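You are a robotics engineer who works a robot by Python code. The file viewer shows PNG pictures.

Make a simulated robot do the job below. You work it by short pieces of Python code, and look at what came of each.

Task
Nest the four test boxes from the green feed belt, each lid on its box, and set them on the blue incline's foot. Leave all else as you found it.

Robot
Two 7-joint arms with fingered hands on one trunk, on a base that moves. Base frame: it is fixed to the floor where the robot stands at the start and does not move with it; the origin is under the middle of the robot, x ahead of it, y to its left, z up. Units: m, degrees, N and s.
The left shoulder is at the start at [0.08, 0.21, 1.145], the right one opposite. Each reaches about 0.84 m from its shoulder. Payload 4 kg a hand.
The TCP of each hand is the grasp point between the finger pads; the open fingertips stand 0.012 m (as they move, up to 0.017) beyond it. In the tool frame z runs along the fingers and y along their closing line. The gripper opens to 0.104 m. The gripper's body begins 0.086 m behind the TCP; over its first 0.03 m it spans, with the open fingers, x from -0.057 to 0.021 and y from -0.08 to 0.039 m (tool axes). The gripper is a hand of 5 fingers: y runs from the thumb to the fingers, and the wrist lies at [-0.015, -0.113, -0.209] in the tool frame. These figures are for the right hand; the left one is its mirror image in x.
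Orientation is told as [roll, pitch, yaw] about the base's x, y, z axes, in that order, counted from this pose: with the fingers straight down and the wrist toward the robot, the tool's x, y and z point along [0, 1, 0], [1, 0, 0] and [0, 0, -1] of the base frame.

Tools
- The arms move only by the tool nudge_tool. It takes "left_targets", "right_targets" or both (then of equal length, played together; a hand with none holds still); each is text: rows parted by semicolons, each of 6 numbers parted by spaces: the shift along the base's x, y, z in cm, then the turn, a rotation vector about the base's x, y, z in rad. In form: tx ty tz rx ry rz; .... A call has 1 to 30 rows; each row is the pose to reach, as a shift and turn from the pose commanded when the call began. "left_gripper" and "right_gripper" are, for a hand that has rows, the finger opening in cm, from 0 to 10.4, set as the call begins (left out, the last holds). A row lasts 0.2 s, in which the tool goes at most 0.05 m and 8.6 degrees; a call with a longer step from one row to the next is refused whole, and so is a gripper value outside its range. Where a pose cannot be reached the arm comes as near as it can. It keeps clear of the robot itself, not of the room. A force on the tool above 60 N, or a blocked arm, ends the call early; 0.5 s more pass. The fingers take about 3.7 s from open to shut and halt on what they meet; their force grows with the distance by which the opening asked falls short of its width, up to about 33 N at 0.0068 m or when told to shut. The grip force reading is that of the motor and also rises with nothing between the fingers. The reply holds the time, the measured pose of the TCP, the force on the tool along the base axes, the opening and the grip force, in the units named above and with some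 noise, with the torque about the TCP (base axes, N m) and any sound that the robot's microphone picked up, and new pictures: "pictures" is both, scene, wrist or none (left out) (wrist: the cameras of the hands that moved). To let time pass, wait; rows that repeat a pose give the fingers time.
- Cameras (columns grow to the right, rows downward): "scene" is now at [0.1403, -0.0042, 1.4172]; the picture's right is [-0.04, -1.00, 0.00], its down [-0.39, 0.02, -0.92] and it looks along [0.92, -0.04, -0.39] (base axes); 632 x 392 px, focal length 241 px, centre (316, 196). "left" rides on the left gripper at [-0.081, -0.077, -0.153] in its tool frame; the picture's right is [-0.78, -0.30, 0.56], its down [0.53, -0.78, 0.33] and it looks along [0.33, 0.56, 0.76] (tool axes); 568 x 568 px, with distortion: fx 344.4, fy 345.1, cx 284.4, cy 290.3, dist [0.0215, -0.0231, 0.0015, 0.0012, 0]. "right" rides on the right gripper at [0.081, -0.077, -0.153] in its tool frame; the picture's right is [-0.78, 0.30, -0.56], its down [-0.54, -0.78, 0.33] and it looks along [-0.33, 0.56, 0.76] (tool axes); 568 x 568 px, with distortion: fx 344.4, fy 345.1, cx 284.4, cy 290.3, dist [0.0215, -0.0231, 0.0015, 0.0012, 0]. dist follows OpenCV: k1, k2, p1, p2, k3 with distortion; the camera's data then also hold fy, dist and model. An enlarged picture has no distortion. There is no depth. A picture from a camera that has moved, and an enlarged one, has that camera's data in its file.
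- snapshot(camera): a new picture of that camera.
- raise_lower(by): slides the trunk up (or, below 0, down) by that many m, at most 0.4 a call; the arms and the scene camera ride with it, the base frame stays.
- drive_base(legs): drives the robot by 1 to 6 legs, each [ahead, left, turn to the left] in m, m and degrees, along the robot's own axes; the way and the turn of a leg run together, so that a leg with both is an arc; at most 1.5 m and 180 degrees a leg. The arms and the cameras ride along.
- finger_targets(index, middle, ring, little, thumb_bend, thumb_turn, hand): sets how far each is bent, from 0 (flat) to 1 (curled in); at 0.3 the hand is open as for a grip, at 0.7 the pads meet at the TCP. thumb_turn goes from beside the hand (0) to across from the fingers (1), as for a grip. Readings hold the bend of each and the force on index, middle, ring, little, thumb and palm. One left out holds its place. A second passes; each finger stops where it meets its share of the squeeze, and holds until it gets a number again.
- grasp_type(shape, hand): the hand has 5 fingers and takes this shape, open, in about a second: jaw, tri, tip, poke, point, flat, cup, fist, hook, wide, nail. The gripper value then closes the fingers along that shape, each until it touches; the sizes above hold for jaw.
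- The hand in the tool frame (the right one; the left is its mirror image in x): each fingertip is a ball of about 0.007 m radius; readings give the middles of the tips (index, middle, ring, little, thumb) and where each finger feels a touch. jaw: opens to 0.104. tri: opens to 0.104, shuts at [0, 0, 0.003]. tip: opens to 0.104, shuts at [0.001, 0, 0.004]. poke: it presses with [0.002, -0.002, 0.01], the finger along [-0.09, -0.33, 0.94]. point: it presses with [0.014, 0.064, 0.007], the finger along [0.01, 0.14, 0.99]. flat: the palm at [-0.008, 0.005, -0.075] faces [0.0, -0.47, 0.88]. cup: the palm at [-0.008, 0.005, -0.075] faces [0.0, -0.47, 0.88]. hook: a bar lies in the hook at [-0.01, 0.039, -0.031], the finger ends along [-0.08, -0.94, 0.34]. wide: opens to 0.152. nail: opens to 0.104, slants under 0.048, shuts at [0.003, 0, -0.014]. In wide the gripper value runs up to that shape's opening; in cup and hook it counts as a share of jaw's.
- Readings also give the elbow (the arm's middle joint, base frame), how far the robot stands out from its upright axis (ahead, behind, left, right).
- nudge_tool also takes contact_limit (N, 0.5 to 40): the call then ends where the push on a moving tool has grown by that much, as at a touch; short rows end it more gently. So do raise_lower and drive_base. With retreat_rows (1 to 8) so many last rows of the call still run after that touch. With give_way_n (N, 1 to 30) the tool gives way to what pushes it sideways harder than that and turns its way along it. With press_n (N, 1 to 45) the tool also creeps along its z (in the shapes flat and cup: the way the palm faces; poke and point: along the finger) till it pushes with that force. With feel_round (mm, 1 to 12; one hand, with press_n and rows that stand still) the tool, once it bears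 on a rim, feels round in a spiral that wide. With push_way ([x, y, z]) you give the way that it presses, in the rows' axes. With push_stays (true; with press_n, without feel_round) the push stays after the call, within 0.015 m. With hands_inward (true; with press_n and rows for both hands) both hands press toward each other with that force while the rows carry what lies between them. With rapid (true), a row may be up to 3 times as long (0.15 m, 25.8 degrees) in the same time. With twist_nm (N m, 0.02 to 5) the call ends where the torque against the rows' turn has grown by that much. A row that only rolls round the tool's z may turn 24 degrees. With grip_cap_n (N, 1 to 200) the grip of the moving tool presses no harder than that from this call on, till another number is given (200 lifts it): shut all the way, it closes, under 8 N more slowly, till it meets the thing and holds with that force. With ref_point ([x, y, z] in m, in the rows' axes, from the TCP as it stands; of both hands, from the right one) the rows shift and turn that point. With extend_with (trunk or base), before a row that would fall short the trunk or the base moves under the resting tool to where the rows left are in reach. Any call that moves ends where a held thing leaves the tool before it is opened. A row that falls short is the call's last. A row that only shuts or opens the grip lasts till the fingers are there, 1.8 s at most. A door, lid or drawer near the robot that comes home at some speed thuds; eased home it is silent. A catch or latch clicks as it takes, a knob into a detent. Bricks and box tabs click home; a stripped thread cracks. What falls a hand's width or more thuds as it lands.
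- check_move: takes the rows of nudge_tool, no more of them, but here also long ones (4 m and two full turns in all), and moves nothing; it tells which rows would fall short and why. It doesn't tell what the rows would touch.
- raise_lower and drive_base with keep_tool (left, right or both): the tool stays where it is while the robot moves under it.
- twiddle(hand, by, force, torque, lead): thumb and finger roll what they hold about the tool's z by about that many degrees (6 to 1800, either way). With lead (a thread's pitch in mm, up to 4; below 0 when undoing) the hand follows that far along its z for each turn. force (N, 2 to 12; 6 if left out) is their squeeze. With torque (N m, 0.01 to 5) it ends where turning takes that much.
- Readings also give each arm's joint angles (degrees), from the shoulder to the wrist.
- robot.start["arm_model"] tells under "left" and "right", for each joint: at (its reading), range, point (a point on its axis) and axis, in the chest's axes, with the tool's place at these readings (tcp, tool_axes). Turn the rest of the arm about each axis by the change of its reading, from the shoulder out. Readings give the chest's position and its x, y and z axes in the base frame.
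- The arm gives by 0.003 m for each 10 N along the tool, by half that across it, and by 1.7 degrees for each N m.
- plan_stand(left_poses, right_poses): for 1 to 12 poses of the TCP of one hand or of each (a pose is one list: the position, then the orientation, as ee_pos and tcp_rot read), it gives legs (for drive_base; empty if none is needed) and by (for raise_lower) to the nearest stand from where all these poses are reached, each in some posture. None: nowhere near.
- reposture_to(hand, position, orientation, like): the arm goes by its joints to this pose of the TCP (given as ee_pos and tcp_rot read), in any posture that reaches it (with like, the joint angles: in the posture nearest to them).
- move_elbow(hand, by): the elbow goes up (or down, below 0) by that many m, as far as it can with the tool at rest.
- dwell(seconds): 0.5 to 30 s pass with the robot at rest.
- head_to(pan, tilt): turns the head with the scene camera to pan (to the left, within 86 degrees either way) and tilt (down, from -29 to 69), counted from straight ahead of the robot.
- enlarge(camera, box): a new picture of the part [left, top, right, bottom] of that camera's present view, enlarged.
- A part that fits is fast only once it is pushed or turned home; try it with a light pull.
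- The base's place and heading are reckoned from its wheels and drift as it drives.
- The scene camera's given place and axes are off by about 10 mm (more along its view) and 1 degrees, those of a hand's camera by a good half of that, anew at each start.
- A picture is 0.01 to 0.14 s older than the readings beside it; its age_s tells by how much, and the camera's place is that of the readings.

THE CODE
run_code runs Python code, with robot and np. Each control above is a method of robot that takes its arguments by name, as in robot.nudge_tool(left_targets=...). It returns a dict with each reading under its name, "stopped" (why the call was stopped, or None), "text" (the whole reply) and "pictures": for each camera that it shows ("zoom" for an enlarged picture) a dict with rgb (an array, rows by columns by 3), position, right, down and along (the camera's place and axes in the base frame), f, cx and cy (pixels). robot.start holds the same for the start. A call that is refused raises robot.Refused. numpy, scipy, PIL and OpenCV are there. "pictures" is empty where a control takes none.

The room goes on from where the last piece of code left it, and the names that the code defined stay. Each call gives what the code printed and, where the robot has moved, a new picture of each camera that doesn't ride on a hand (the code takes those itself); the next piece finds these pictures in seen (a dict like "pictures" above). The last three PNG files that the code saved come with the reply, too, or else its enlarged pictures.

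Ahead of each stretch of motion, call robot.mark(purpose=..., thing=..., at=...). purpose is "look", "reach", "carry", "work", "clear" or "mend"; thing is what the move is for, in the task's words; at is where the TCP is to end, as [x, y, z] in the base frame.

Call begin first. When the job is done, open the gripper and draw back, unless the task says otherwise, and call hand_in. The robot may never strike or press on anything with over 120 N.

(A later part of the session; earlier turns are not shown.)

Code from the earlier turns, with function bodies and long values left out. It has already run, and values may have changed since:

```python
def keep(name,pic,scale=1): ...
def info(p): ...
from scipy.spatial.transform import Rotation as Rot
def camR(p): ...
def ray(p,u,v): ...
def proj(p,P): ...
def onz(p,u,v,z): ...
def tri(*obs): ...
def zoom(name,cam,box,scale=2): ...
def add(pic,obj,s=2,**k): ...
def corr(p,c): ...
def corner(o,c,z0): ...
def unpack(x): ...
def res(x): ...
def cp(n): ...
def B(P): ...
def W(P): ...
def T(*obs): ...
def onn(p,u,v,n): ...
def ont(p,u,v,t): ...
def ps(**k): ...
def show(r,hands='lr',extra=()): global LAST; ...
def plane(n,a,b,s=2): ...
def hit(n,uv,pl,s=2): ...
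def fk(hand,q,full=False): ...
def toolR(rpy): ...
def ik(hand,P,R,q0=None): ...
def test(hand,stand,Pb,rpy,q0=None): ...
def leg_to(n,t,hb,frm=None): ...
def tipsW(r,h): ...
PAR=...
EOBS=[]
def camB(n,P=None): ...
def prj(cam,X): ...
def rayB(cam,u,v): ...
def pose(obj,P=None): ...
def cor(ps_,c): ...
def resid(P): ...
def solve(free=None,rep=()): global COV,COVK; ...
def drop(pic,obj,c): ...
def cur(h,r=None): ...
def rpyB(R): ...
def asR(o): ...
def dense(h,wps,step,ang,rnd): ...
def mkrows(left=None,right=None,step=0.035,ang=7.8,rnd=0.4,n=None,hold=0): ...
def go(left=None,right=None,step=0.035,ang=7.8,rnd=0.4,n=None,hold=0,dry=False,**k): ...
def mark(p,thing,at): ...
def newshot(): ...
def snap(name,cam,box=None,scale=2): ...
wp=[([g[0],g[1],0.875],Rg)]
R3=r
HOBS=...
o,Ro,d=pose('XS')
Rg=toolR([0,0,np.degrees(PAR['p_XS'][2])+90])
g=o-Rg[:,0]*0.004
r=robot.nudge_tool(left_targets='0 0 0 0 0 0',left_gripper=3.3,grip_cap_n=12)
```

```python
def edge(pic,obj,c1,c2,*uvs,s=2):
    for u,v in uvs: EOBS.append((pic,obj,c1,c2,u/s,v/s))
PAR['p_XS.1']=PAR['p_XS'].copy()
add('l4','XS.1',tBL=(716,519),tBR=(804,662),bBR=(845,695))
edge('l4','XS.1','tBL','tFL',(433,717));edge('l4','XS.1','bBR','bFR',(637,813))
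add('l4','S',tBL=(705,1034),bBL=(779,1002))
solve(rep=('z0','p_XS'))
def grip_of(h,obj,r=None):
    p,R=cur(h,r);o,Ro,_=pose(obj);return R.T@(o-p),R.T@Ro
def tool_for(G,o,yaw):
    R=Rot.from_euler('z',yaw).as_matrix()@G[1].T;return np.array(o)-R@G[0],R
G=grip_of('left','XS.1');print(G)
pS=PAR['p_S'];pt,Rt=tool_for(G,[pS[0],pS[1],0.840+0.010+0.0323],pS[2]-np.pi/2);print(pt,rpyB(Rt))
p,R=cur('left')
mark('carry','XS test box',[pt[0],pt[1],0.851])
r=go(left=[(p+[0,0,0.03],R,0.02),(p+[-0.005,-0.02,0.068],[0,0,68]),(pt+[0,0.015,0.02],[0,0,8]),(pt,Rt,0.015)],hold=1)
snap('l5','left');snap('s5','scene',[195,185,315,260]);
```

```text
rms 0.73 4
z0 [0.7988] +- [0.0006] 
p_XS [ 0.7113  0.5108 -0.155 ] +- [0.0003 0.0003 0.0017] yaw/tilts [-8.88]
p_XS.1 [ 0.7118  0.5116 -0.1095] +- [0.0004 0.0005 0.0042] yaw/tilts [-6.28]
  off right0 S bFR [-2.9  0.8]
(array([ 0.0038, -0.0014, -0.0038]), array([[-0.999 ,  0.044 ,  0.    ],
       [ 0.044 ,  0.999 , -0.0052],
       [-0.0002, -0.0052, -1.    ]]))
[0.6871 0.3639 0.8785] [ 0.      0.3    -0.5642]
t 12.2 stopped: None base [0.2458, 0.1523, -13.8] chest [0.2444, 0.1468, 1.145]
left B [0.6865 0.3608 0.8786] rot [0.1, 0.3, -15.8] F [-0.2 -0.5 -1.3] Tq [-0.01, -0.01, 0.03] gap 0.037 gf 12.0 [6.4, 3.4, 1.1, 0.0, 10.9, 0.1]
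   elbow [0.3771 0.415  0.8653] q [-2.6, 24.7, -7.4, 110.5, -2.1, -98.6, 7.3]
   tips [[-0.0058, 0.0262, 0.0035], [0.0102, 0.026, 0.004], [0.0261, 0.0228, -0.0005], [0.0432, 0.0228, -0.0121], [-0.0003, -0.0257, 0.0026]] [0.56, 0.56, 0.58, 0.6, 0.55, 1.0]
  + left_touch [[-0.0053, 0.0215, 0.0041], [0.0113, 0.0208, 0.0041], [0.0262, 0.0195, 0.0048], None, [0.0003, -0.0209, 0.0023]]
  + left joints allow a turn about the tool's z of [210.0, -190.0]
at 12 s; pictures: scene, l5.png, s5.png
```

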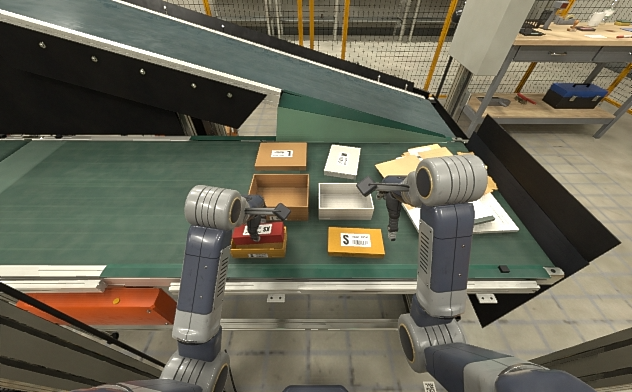

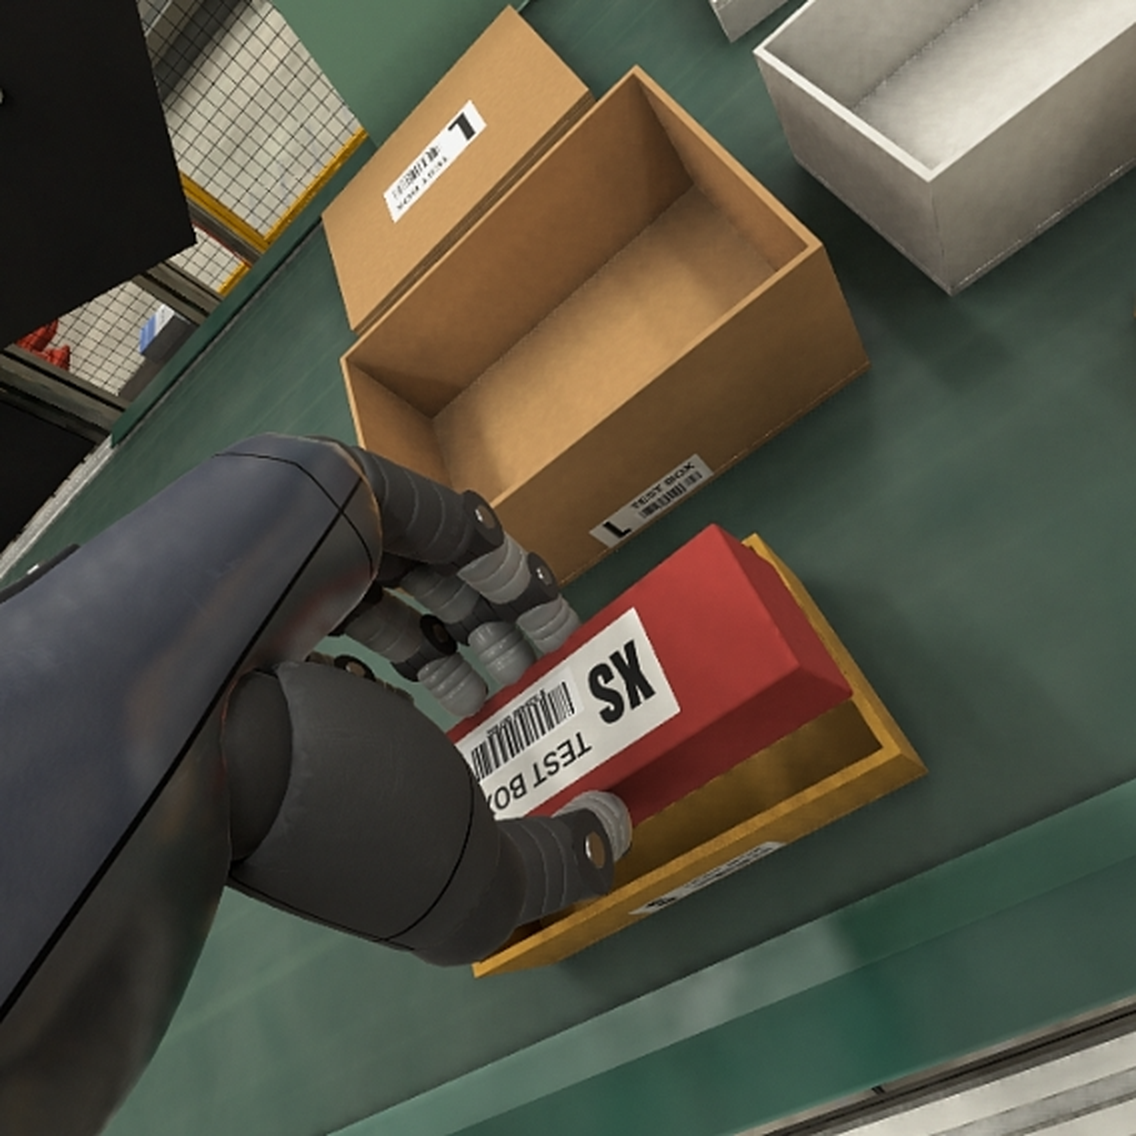

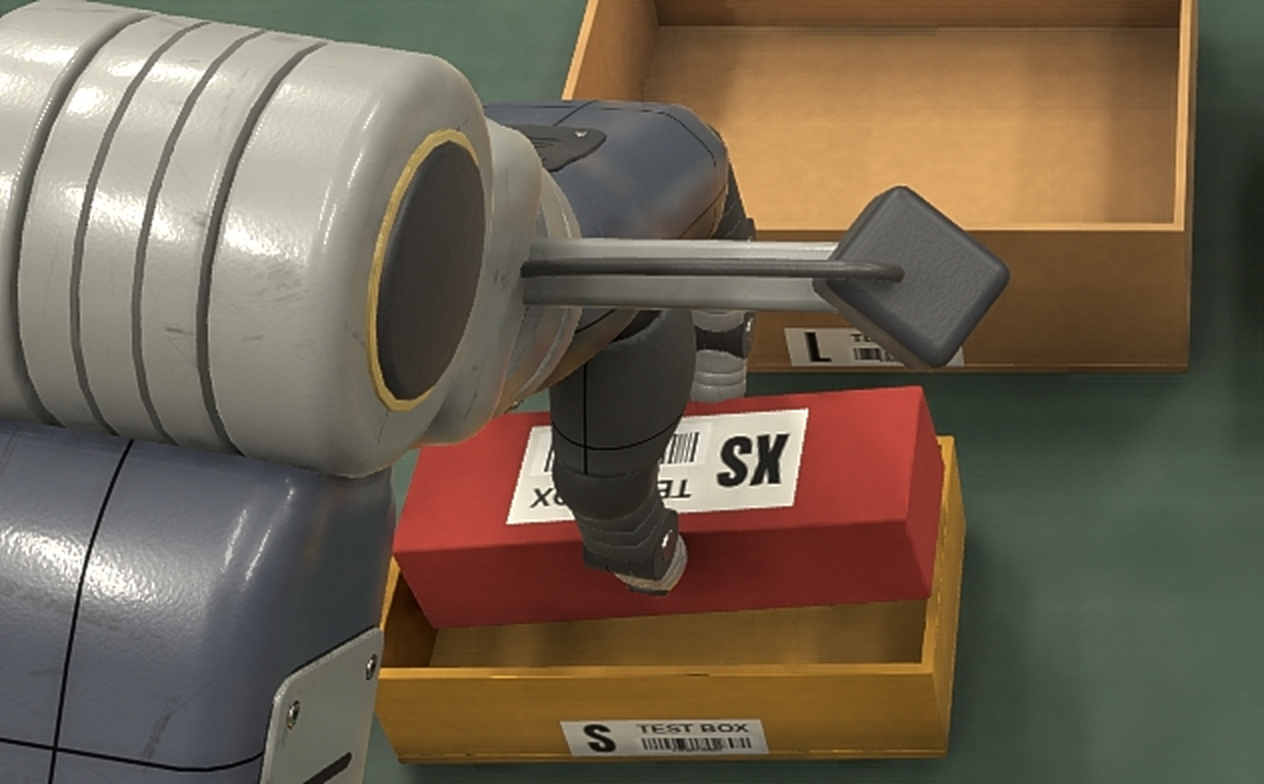

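```python
PAR['p_XS.2']=np.array([pS[0],pS[1],pS[2]-np.pi/2,0.88,0,0])
add('l5','XS.2',tBL=(714,523),tBR=(796,667),bBR=(852,693))
edge('l5','XS.2','tBL','tFL',(450,733));edge('l5','XS.2','bBR','bFR',(634,826))
add('s5','XS.2',tBL=(920,386),tBR=(906,517),bBR=(930,597),tFR=(394,553),bFR=(435,628))
add('l5','S',tBR=(755,533),tFR=(896,751),bFR=(928,772),tFL=(476,977))
add('l5','L',tBR=(637,66),tFR=(822,244),bFR=(869,369),tBL=(340,360))
add('l5','M',tBL=(754,49),tFL=(930,182),bFL=(952,297))
add('l5','Ll',tBR=(510,5),tBL=(321,216),tFR=(588,90))
add('s5','S',tBR=(953,436),tFR=(934,672),bFR=(946,757),bFL=(400,763))
solve(rep=('z0','p_XS.2','p_S','c_left'))
print(grip_of('left','XS.2'))
def rel(a,b):
    ob,Rb_,db=pose(b);pa=pose(a)
    for c in['tFL','tFR','tBR','tBL','bFL','bFR','bBR','bBL']: print(c,((cor(pa,c)-ob)@Rb_*1000).round(1))
    print('half',(db*500).round(1))
rel('XS.2','S')
```

```text
rms 0.76 4
z0 [0.7988] +- [0.0006] 
c_left [ 0.0015 -0.0039  0.0111 -0.0123 -0.0011 -0.0086] +- [0.0004 0.0004 0.0004 0.0013 0.0013 0.0012] 
p_S [0.6859 0.3678 0.0344] +- [0.0003 0.0002 0.0013] yaw/tilts [1.97]
p_Sl [ 0.6975  0.1048 -0.0291] +- [0.0005 0.0004 0.0017] yaw/tilts [-1.67]
p_XS.2 [ 0.6865  0.3638 -1.5437  0.8753 -0.1037  0.0378] +- [0.0005 0.0003 0.0036 0.0009 0.0049 0.0072] yaw/tilts [-88.45  -5.94   2.17]
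  off right0 S bFR [-2.9  0.8]
  off l5 S tFR [2.9 1.1]
(array([0.003 , 0.    , 0.0033]), array([[-0.9937,  0.0371,  0.1057],
       [ 0.0406,  0.9987,  0.0313],
       [-0.1044,  0.0354, -0.9939]]))
tFL [21.5 58.2 28.3]
tFR [-19.7  58.6  30. ]
tBR [-20.4 -66.2  42.9]
tBL [ 20.8 -66.6  41.2]
bFL [20.1 54.9 -3.7]
bFR [-21.1  55.3  -2. ]
bBR [-21.7 -69.5  10.8]
bBL [ 19.5 -69.9   9.2]
half [35.9 70.1 20.5]
at 12 s; pictures: none, as the robot has not moved
```

```python
p,R=cur('left')
r=go(left=[(p+[-0.0003,0.0055,-0.002],R,0.006),(p+[-0.0003,0.0055,-0.028],R,0.009)],rnd=0.15,hold=1)
snap('l6','left');snap('s6','scene',[195,185,315,260]);
```

```text
t 13.3 stopped: None base [0.2458, 0.1522, -13.8] chest [0.2443, 0.1468, 1.145]
left B [0.6878 0.3676 0.8513] rot [0.1, 0.2, -15.7] F [ 0.5  0.1 -0.3] Tq [0.02, 0.01, -0.01] gap 0.0371 gf 12.2 [6.5, 3.8, 0.6, 0.0, 10.7, 0.0]
   elbow [0.3549 0.417  0.859 ] q [-1.7, 20.3, -7.1, 109.4, -2.1, -93.0, 6.5]
   tips [[-0.0058, 0.0262, 0.0035], [0.0102, 0.026, 0.004], [0.0279, 0.0235, 0.0002], [0.0432, 0.0228, -0.0121], [-0.0003, -0.0257, 0.0026]] [0.56, 0.56, 0.58, 0.6, 0.55, 1.0]
  + left_touch [[-0.0054, 0.0214, 0.0039], [0.0114, 0.0214, 0.0035], [0.0271, 0.0204, 0.0049], None, [-0.0002, -0.0205, 0.0038]]
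  + left joints allow a turn about the tool's z of [210.0, -190.0]
at 13 s; pictures: scene, l6.png, s6.png
```

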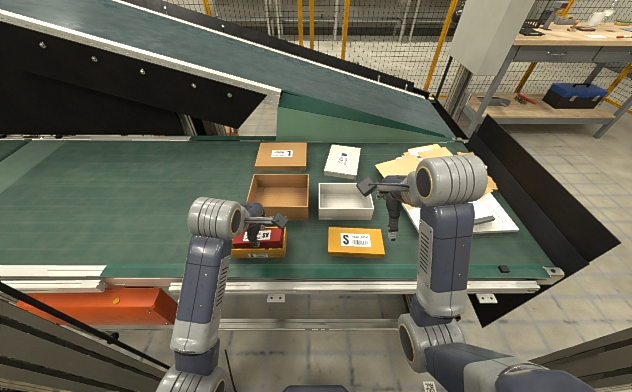

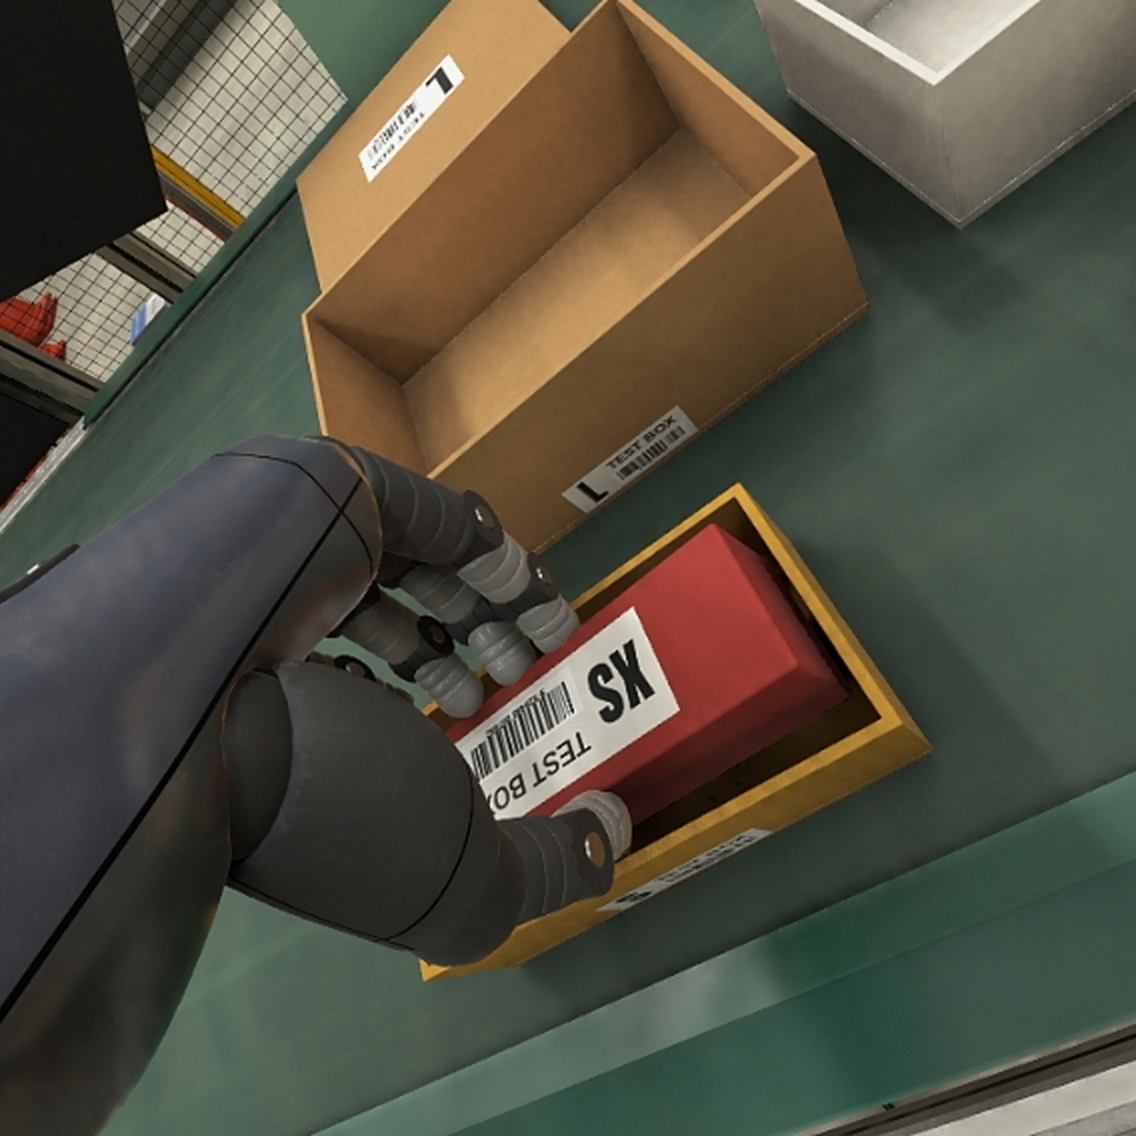

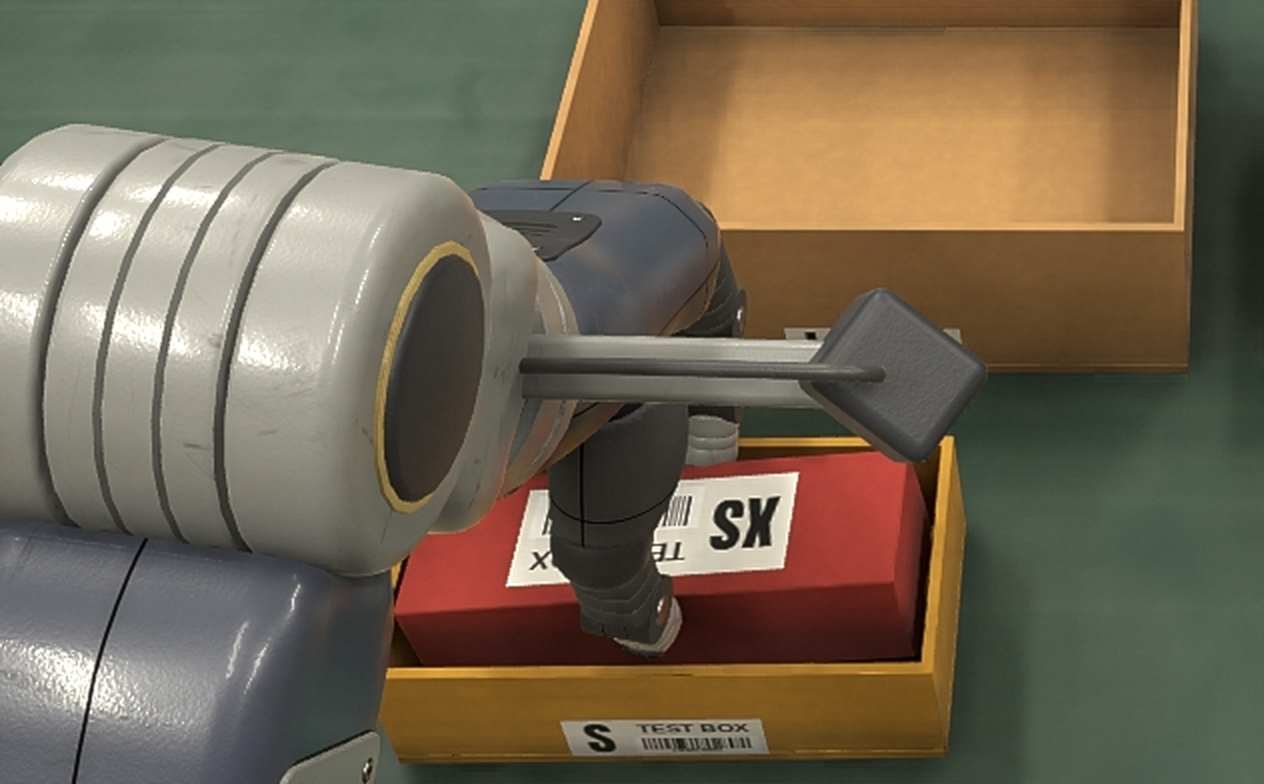

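```python
p,R=cur('left');mark('clear','XS test box',p+[0,0,0.004])
r=robot.nudge_tool(left_targets='0 0 0 0 0 0; 0 0 0.15 0 0 0; 0 0 0.3 0 0 0; 0 0 0.4 0 0 0; 0 0 0.4 0 0 0; 0 0 0.4 0 0 0',left_gripper=9.0);show(r,'l')
snap('l7','left');snap('s7','scene',[195,185,315,260]);
```

```text
t 15.7 stopped: None base [0.2458, 0.1522, -13.8] chest [0.2443, 0.1468, 1.145]
left B [0.6857 0.3672 0.8552] rot [0.1, 0.2, -15.7] F [ 0.4 -0.5  0.1] Tq [0.0, -0.03, -0.03] gap 0.0904 gf 0.1 [0.0, 0.0, 0.1, 0.0, 0.1, 0.0]
   elbow [0.3551 0.4173 0.8572] q [-1.7, 20.6, -7.1, 109.8, -2.1, -93.7, 6.5]
   tips [[-0.0052, 0.052, 0.0041], [0.0106, 0.052, 0.0046], [0.0281, 0.0526, -0.0002], [0.0435, 0.0521, -0.0171], [-0.0002, -0.0525, 0.0037]] [0.35, 0.35, 0.35, 0.35, 0.36, 0.98]
  + left_mean force [0.32, 0.1, 0.14]
  + right_mean force [0.19, 0.22, -0.27]
  + left joints allow a turn about the tool's z of [210.0, -190.0]
at 16 s; pictures: scene, l7.png, s7.png
```

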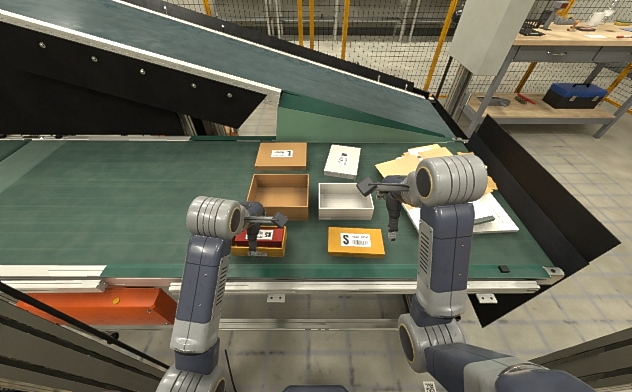

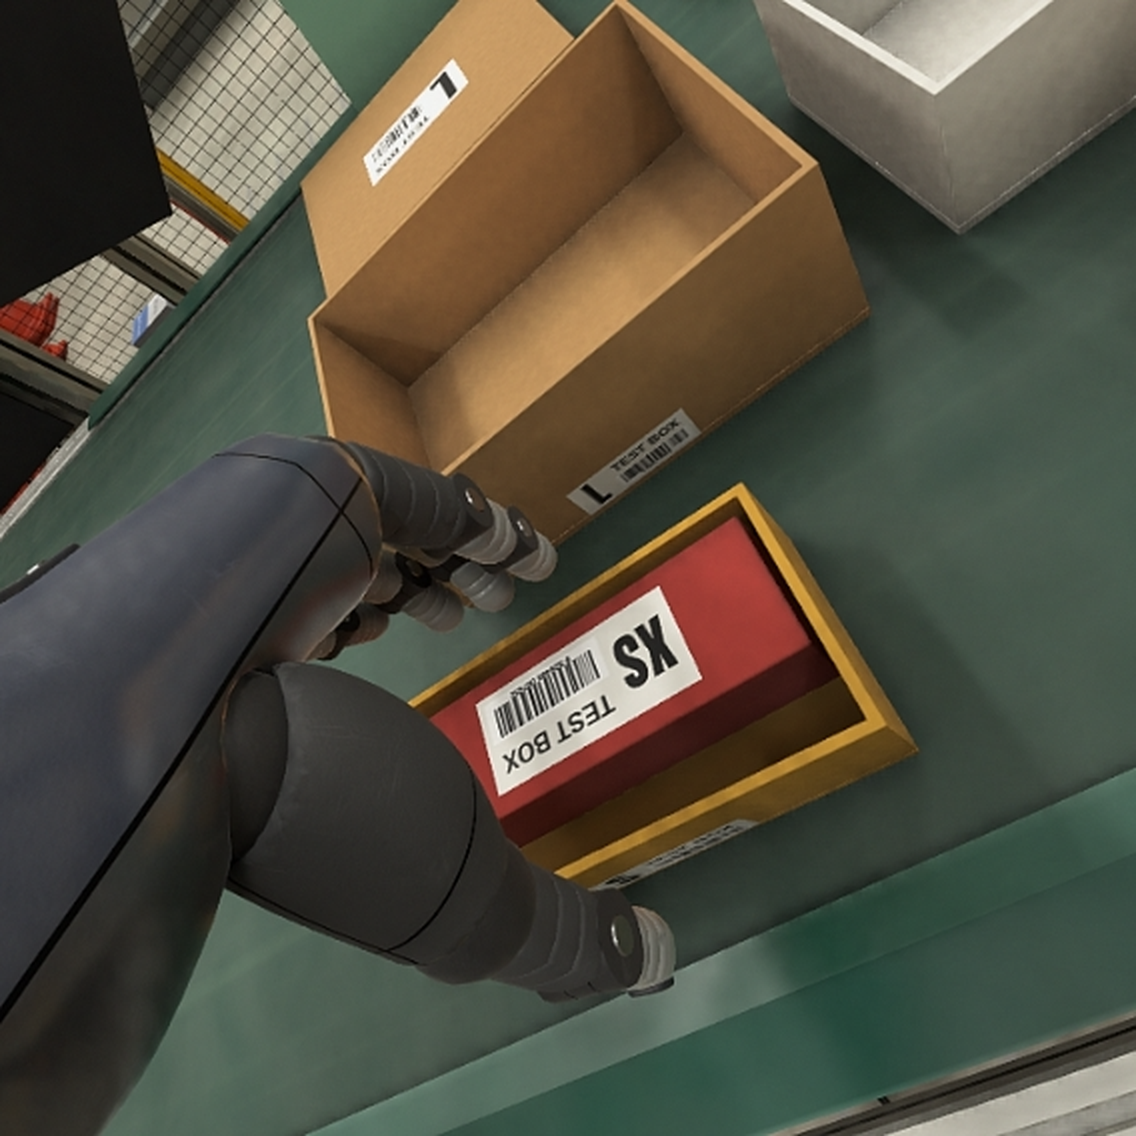

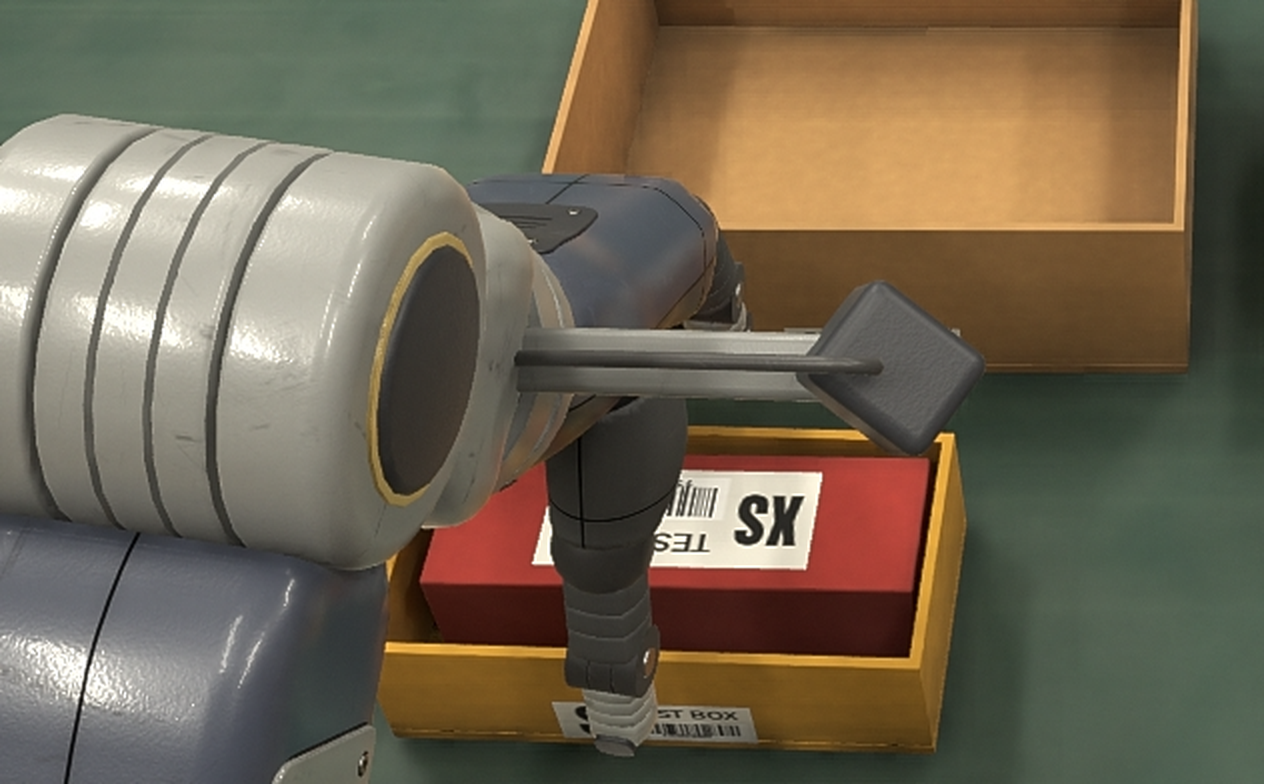

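```python
PAR['p_S.1']=PAR['p_S'].copy()
add('l7','S.1',tBR=(743,483),tFR=(884,723),bFR=(920,751))
edge('l7','S.1','tBR','tBL',(409,703))
add('s7','S.1',tBR=(953,433),tFR=(921,669),bFR=(936,753),bFL=(392,737))
add('l7','L',tFR=(817,163),bFR=(869,314),tBL=(308,318));add('l7','M',tFL=(937,95),bFL=(960,235))
add('l6','L',tFR=(813,152),bFR=(868,308),tBL=(301,315));add('l6','M',tFL=(936,86),bFL=(960,229))
add('l6','S',tBR=(739,483),tFR=(898,722),bFR=(932,749),tFL=(424,980))
add('s7','L',tFR=(1185,231),bFR=(1187,373))
solve(rep=('z0','p_S.1','s_left'))
o,Ro,d=pose('S.1');Rg=toolR([0,0,np.degrees(PAR['p_S.1'][2])-0.5]);g=o-Rg[:,0]*0.005-[0,0,0.006];print(g)
mark('reach','S test box',g)
r=go(left=[(g+[0,0,0.016],Rg,0.008),(g,Rg,0.01)],rnd=0.2,hold=1)
r=robot.nudge_tool(left_targets='0 0 0 0 0 0',left_gripper=6.4,grip_cap_n=13);show(r,'l')
snap('l8','left');
```

```text
rms 0.78 4
z0 [0.799] +- [0.0006] 
s_left0 [-0.0001 -0.0002  0.0001 -0.0002  0.0009 -0.001 ] +- [0.0004 0.0004 0.0003 0.001  0.001  0.001 ] 
s_left2 [-0.0003 -0.0001  0.001   0.0002 -0.0016 -0.0004] +- [0.0003 0.0003 0.0003 0.0009 0.001  0.0009] 
s_left@6.5 [ 0.0001  0.0003 -0.0005  0.     -0.     -0.0002] +- [0.0003 0.0003 0.0003 0.0011 0.0011 0.0011] 
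s_left@9.2 [-0.0007  0.0004 -0.0002 -0.0004 -0.0008  0.0005] +- [0.0003 0.0003 0.0003 0.0011 0.0011 0.0012] 
s_left@12.2 [-0.0003 -0.0003 -0.0001  0.0001 -0.0003  0.0008] +- [0.0003 0.0003 0.0003 0.0009 0.0009 0.0009] 
p_S.1 [ 0.6901  0.3694 -0.0111] +- [0.0004 0.0003 0.0024] yaw/tilts [-0.63]
s_left@15.7 [ 0.0001 -0.0003 -0.0004  0.0005  0.0002 -0.0002] +- [0.0003 0.0003 0.0003 0.001  0.001  0.001 ] 
s_left@13.3 [ 0.0011  0.0001  0.0002 -0.0006  0.0016  0.0003] +- [0.0003 0.0003 0.0003 0.001  0.001  0.0009] 
  off right0 S bFR [-2.9  0.8]
[0.69   0.3644 0.8338]
t 16.8 stopped: None base [0.2458, 0.1523, -13.8] chest [0.2443, 0.1468, 1.145]
left B [0.6899 0.3639 0.8332] rot [0.1, 0.4, -16.2] F [ 0.2 -1.1  0.1] Tq [-0.03, 0.0, 0.01] gap 0.0904 gf 0.0 [0.1, 0.0, 0.0, 0.1, 0.0, 0.0]
   elbow [0.3469 0.419  0.8538] q [-1.9, 18.2, -7.3, 107.6, -2.2, -89.1, 6.5]
   tips [[-0.0052, 0.052, 0.0041], [0.0106, 0.052, 0.0046], [0.0281, 0.0526, -0.0002], [0.0435, 0.0521, -0.0171], [-0.0002, -0.0525, 0.0037]] [0.35, 0.35, 0.35, 0.35, 0.36, 0.98]
  + left joints allow a turn about the tool's z of [210.0, -190.0]
t 18.1 stopped: None base [0.2458, 0.1523, -13.8] chest [0.2443, 0.1468, 1.145]
left B [0.6897 0.3638 0.8329] rot [0.1, 0.4, -16.2] F [-0.3  0.6  0. ] Tq [0.03, 0.02, -0.03] gap 0.067 gf 12.8 [5.2, 3.5, 1.9, 0.2, 10.9, 0.0]
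   elbow [0.3455 0.4164 0.8545] q [-1.9, 18.1, -7.3, 107.6, -2.2, -89.1, 6.5]
   tips [[-0.0063, 0.0411, 0.0042], [0.0113, 0.0417, 0.0038], [0.0285, 0.0409, -0.0005], [0.0433, 0.0386, -0.0122], [-0.0005, -0.0396, 0.0031]] [0.44, 0.44, 0.45, 0.48, 0.45, 0.99]
  + left_mean force [0.32, 0.31, -0.06]
  + left_touch [[-0.006, 0.0352, 0.0037], [0.011, 0.0364, 0.0042], [0.0277, 0.0347, -0.0006], None, [-0.0003, -0.0349, 0.0033]]
  + right_mean force [0.05, -0.11, 0.09]
  + left joints allow a turn about the tool's z of [210.0, -190.0]
at 18 s; pictures: scene, l8.png
```

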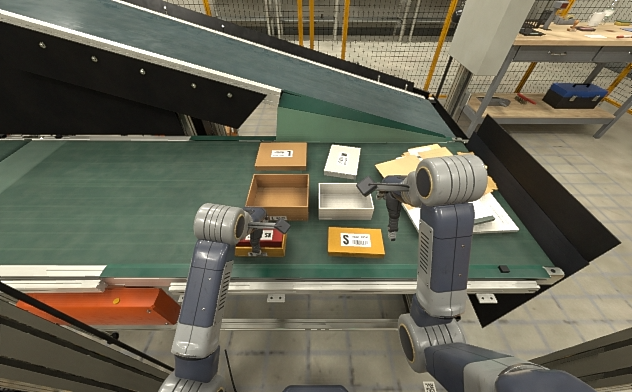

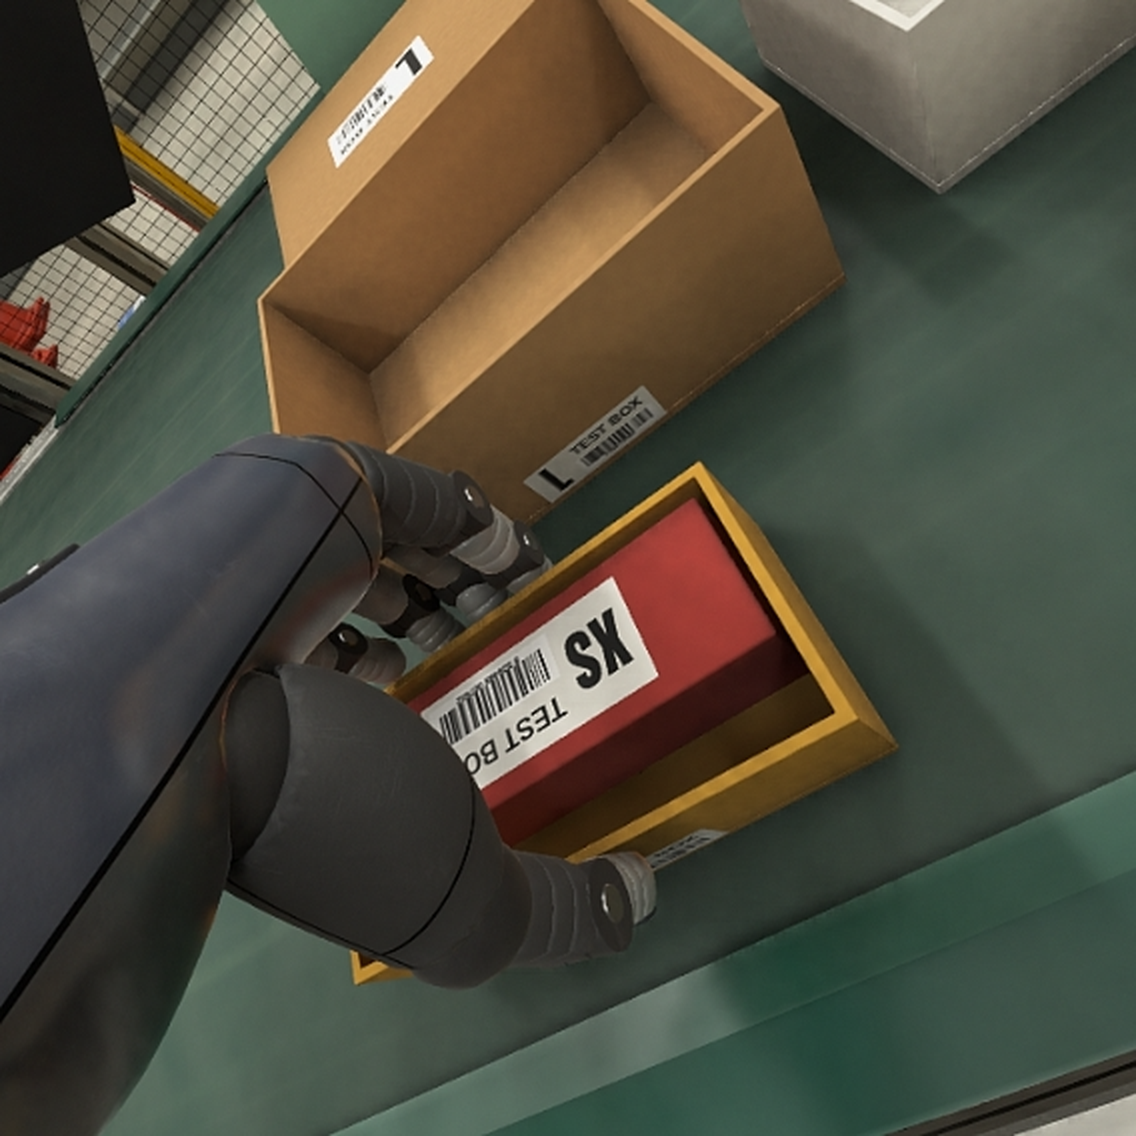

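```python
R8=r
p,R=cur('left');pr,Rr=cur('right')
mark('carry','S test box',[0.839,0.122,0.864])
kw=dict(left=[(p+[0,0,0.008],R,0.004),(p+[0,0,0.04],R,0.011)],right=[([0.74,-0.11,0.935],[0,0,40])])
go(dry=True,**kw)
r=go(**kw)
snap('l9','left');snap('r9','right');
```

```text
every row is in reach
left fingertips at the last pose, as now bent (base frame): [[0.799, 0.155, 0.87], [0.804, 0.171, 0.87], [0.809, 0.187, 0.874], [0.81, 0.203, 0.886], [0.723, 0.182, 0.871]]
right fingertips at the last pose, as now bent (base frame): [[0.735, -0.268, 0.932], [0.743, -0.283, 0.931], [0.75, -0.299, 0.935], [0.755, -0.313, 0.954], [0.631, -0.323, 0.933]]
t 20.1 stopped: None base [0.2458, 0.1522, -13.8] chest [0.2448, 0.1452, 1.145]
left B [0.6889 0.3633 0.8735] rot [0.1, 0.0, -16.2] F [ 0.5 -0.9 -0.8] Tq [-0.03, 0.0, 0.03] gap 0.0674 gf 13.1 [5.4, 3.5, 2.4, 0.2, 11.5, 0.0]
   elbow [0.3725 0.4184 0.8592] q [-2.2, 23.6, -7.1, 110.2, -1.7, -96.8, 6.5]
   tips [[-0.0063, 0.0411, 0.0042], [0.0113, 0.0417, 0.0038], [0.0275, 0.0401, -0.0004], [0.0431, 0.0378, -0.0128], [-0.0005, -0.0396, 0.0031]] [0.44, 0.44, 0.45, 0.48, 0.45, 0.99]
right B [ 0.7375 -0.1081  0.9348] rot [0.1, -0.3, 24.8] F [-0.1 -0.2 -0.3] Tq [0.01, -0.04, 0.01] gap 0.1038 gf 0.1 [0.1, 0.0, 0.0, 0.0, 0.0, 0.1]
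   elbow [ 0.4749 -0.0836  0.9304] q [23.7, 48.6, 6.3, 83.2, 31.9, -112.1, -49.8]
   tips [[0.0059, 0.0582, 0.0029], [-0.0103, 0.0584, 0.0037], [-0.0281, 0.0588, 0.0003], [-0.0426, 0.0572, -0.0184], [-0.0003, -0.0592, 0.0023]] [0.3, 0.3, 0.3, 0.3, 0.3, 0.97]
  + left_touch [[-0.006, 0.0362, 0.0037], [0.0105, 0.0363, 0.0038], [0.027, 0.0352, -0.0002], None, [0.0001, -0.0347, 0.0036]]
  + left joints allow a turn about the tool's z of [210.0, -190.0]
  + right joints allow a turn about the tool's z of [210.0, -90.0]
at 20 s; pictures: scene, l9.png, r9.png
```

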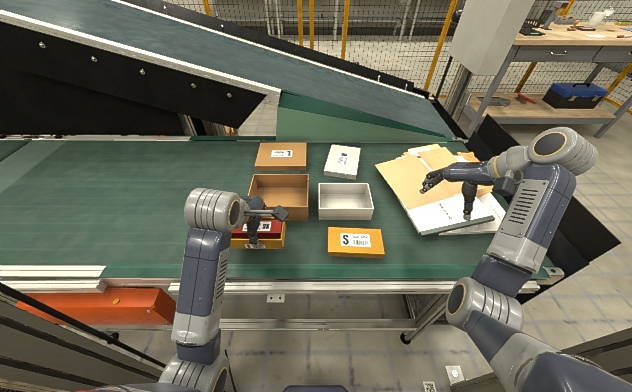

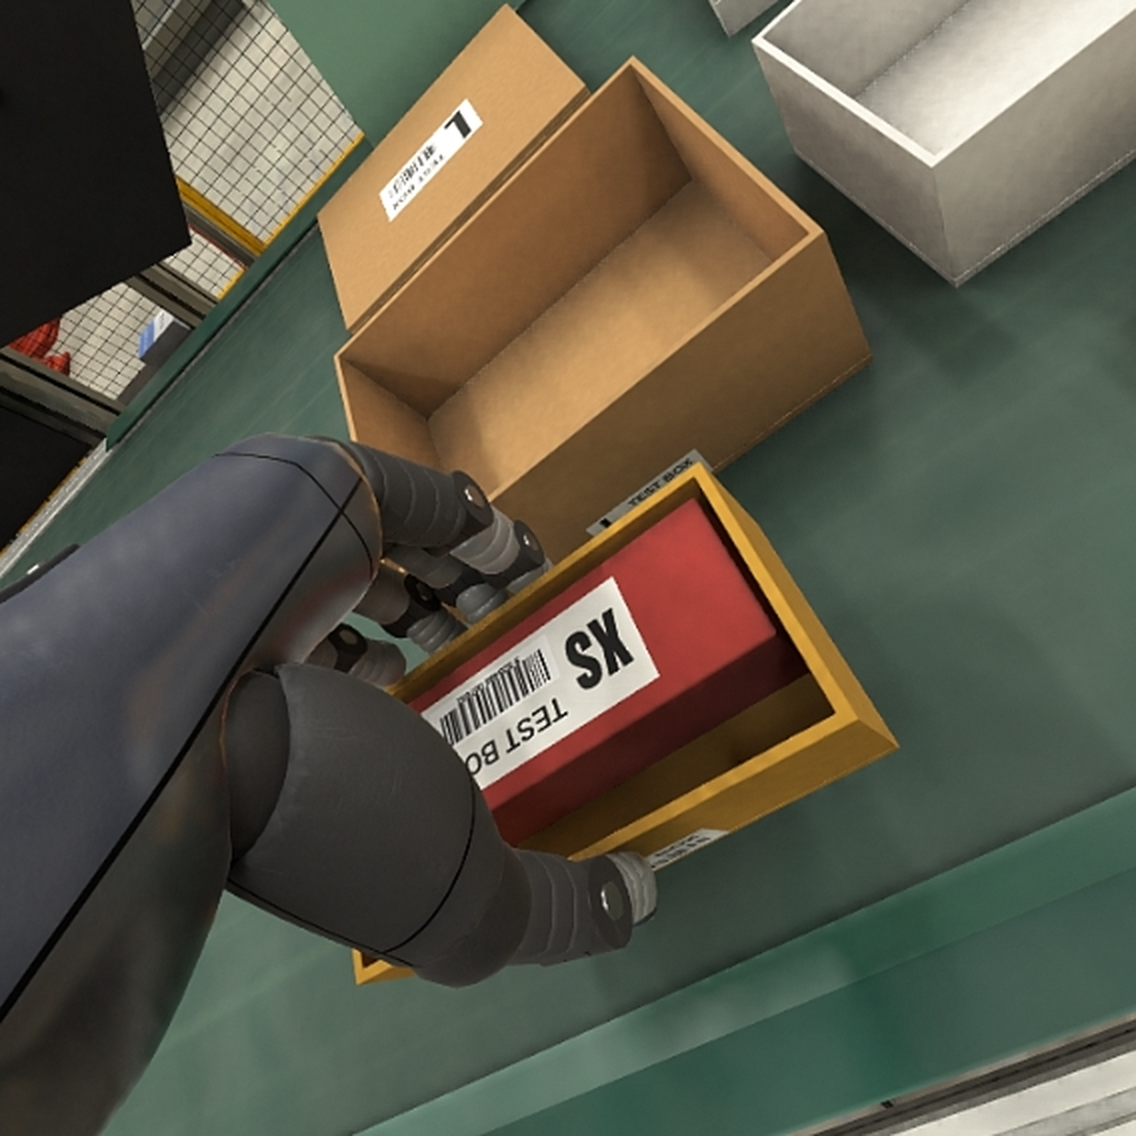

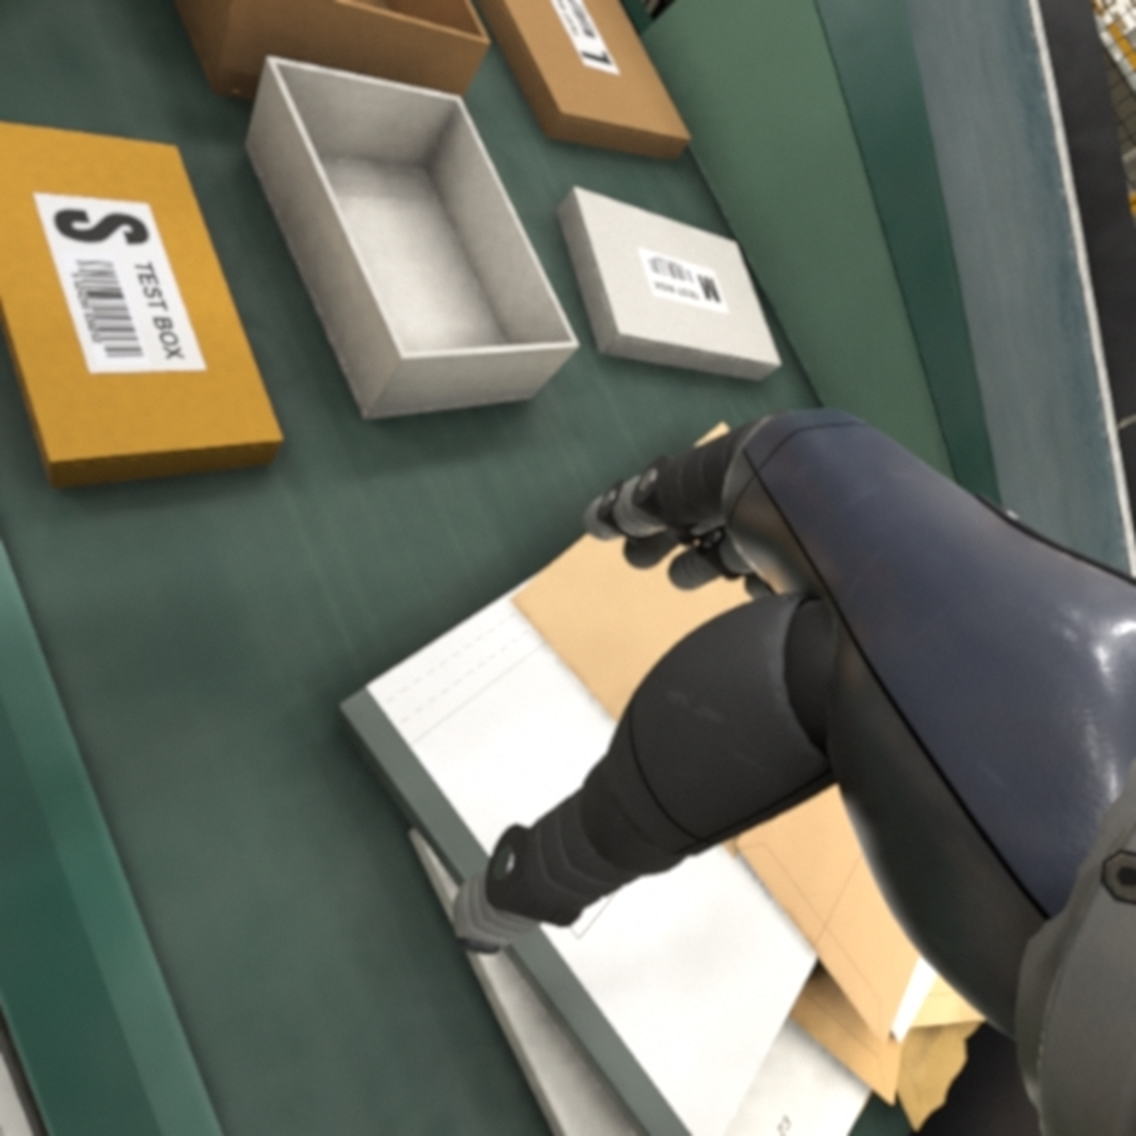

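```python
PAR['p_S.2']=PAR['p_S.1'].copy()
add('l8','S.2',tBR=(699,461),tFR=(854,719),bFR=(899,747),tFL=(356,985))
add('l8','L',tFR=(781,107),bFR=(846,282),tBL=(257,299));add('l8','M',tFL=(907,30),bFL=(941,196))
add('r9','M',tFL=(268,57),tBL=(461,96),tBR=(579,346),tFR=(401,358),bFR=(365,420),bBR=(531,399))
add('r9','Ml',tFL=(575,186),tBL=(738,242),tBR=(781,365),tFR=(618,335),bFR=(600,353),bBR=(760,381))
add('r9','Sl',tBL=(178,146),tBR=(284,440),tFR=(47,463),bFR=(55,489),bBR=(274,464))
add('r9','Ll',tFR=(558,111),tBR=(692,138));add('r9','L',tBR=(491,43))
solve(rep=('z0','p_S.2','p_M','p_Sl','c_','d_'))
G=grip_of('left','S.2',R8);print(G)
pM=PAR['p_M'];pt,Rt=tool_for(G,[pM[0],pM[1],0.851+0.010+0.041],pM[2]);print(pt,rpyB(Rt))
p,R=cur('left')
r=go(left=[(p+[0.005,-0.03,0.038],R,0.022),(pt+[-0.025,0.035,0.022],Rt,0.035),(pt,Rt,0.018)],hold=1)
snap('l10','left');snap('r10','right',[110,0,320,220]);snap('s10','scene',[295,165,405,235]);
```

```text
rms 0.81 3
z0 [0.7996] +- [0.0005] 
c_scene [-0.0042 -0.0059 -0.002   0.0004  0.0082 -0.0011] +- [0.0008 0.0007 0.0007 0.0012 0.0012 0.0009] 
c_left [ 0.0018 -0.0039  0.011  -0.0118 -0.0011 -0.0077] +- [0.0003 0.0003 0.0004 0.0011 0.001  0.001 ] 
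c_right [ 0.0047  0.0069 -0.0035 -0.0003 -0.0128 -0.0053] +- [0.0005 0.0005 0.0006 0.0013 0.0014 0.0011] 
d_XS [0.1251 0.0411 0.0321] +- [0.0002 0.0001 0.0002] 
d_S [0.0715 0.1399 0.0408] +- [0.0001 0.0002 0.0002] 
d_Sl [0.0806 0.1488 0.0216] +- [0.0003 0.0003 0.0003] 
p_Sl [ 0.6975  0.1057 -0.0303] +- [0.0004 0.0003 0.0015] yaw/tilts [-1.74]
d_M [0.1078 0.16   0.0519] +- [0.0003 0.0002 0.0002] 
p_M [0.8389 0.1277 0.0182] +- [0.0005 0.0003 0.0013] yaw/tilts [1.04]
d_Ml [0.1684 0.1164 0.0214] +- [0.0005 0.0002 0.0002] 
p_Ml [ 1.0626  0.1166 -0.1982] +- [0.0008 0.0004 0.0014] yaw/tilts [-11.35]
d_L [0.1431 0.1797 0.0628] +- [0.0003 0.0002 0.0002] 
d_Ll [0.1526 0.1885 0.021 ] +- [0.0006 0.0003 0.0003] 
p_S.2 [0.6889 0.3697 0.0076] +- [0.0004 0.0003 0.0026] yaw/tilts [0.44]
  off right0 S bFR [-2.8  0.9]
  off r9 Sl tFR [3.2 0.1]
  off r9 Ll tFR [3.1 0.7]
(array([ 0.0059, -0.001 , -0.0075]), array([[ 0.0268,  0.9996,  0.0017],
       [ 0.9996, -0.0268, -0.007 ],
       [-0.0069,  0.0019, -1.    ]]))
[0.8397 0.1218 0.8945] [ 0.1     0.4    -0.4974]
t 23.9 stopped: None base [0.2458, 0.1522, -13.8] chest [0.2455, 0.1446, 1.1444]
left B [0.8397 0.1232 0.8943] rot [-0.2, 0.3, -15.7] F [ 0.6  0.5 -0.7] Tq [0.0, 0.0, 0.03] gap 0.0656 gf 9.7 [5.1, 4.0, 1.9, 0.1, 11.1, 0.0]
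   elbow [0.5044 0.3119 0.9906] q [-26.8, 62.6, -14.1, 47.8, -7.6, -78.7, 34.6]
   tips [[-0.0054, 0.0397, 0.0036], [0.0105, 0.0405, 0.0044], [0.0275, 0.0401, -0.0004], [0.0431, 0.0378, -0.0128], [0.0003, -0.0394, 0.0027]] [0.44, 0.44, 0.45, 0.48, 0.46, 0.99]
  + left_touch [[-0.0062, 0.0359, 0.0038], [0.0107, 0.0354, 0.0039], [0.0273, 0.0351, -0.0007], None, [0.0003, -0.0345, 0.0037]]
  + left joints allow a turn about the tool's z of [80.0, -40.0]
at 24 s; pictures: scene, l10.png, r10.png, s10.png
```

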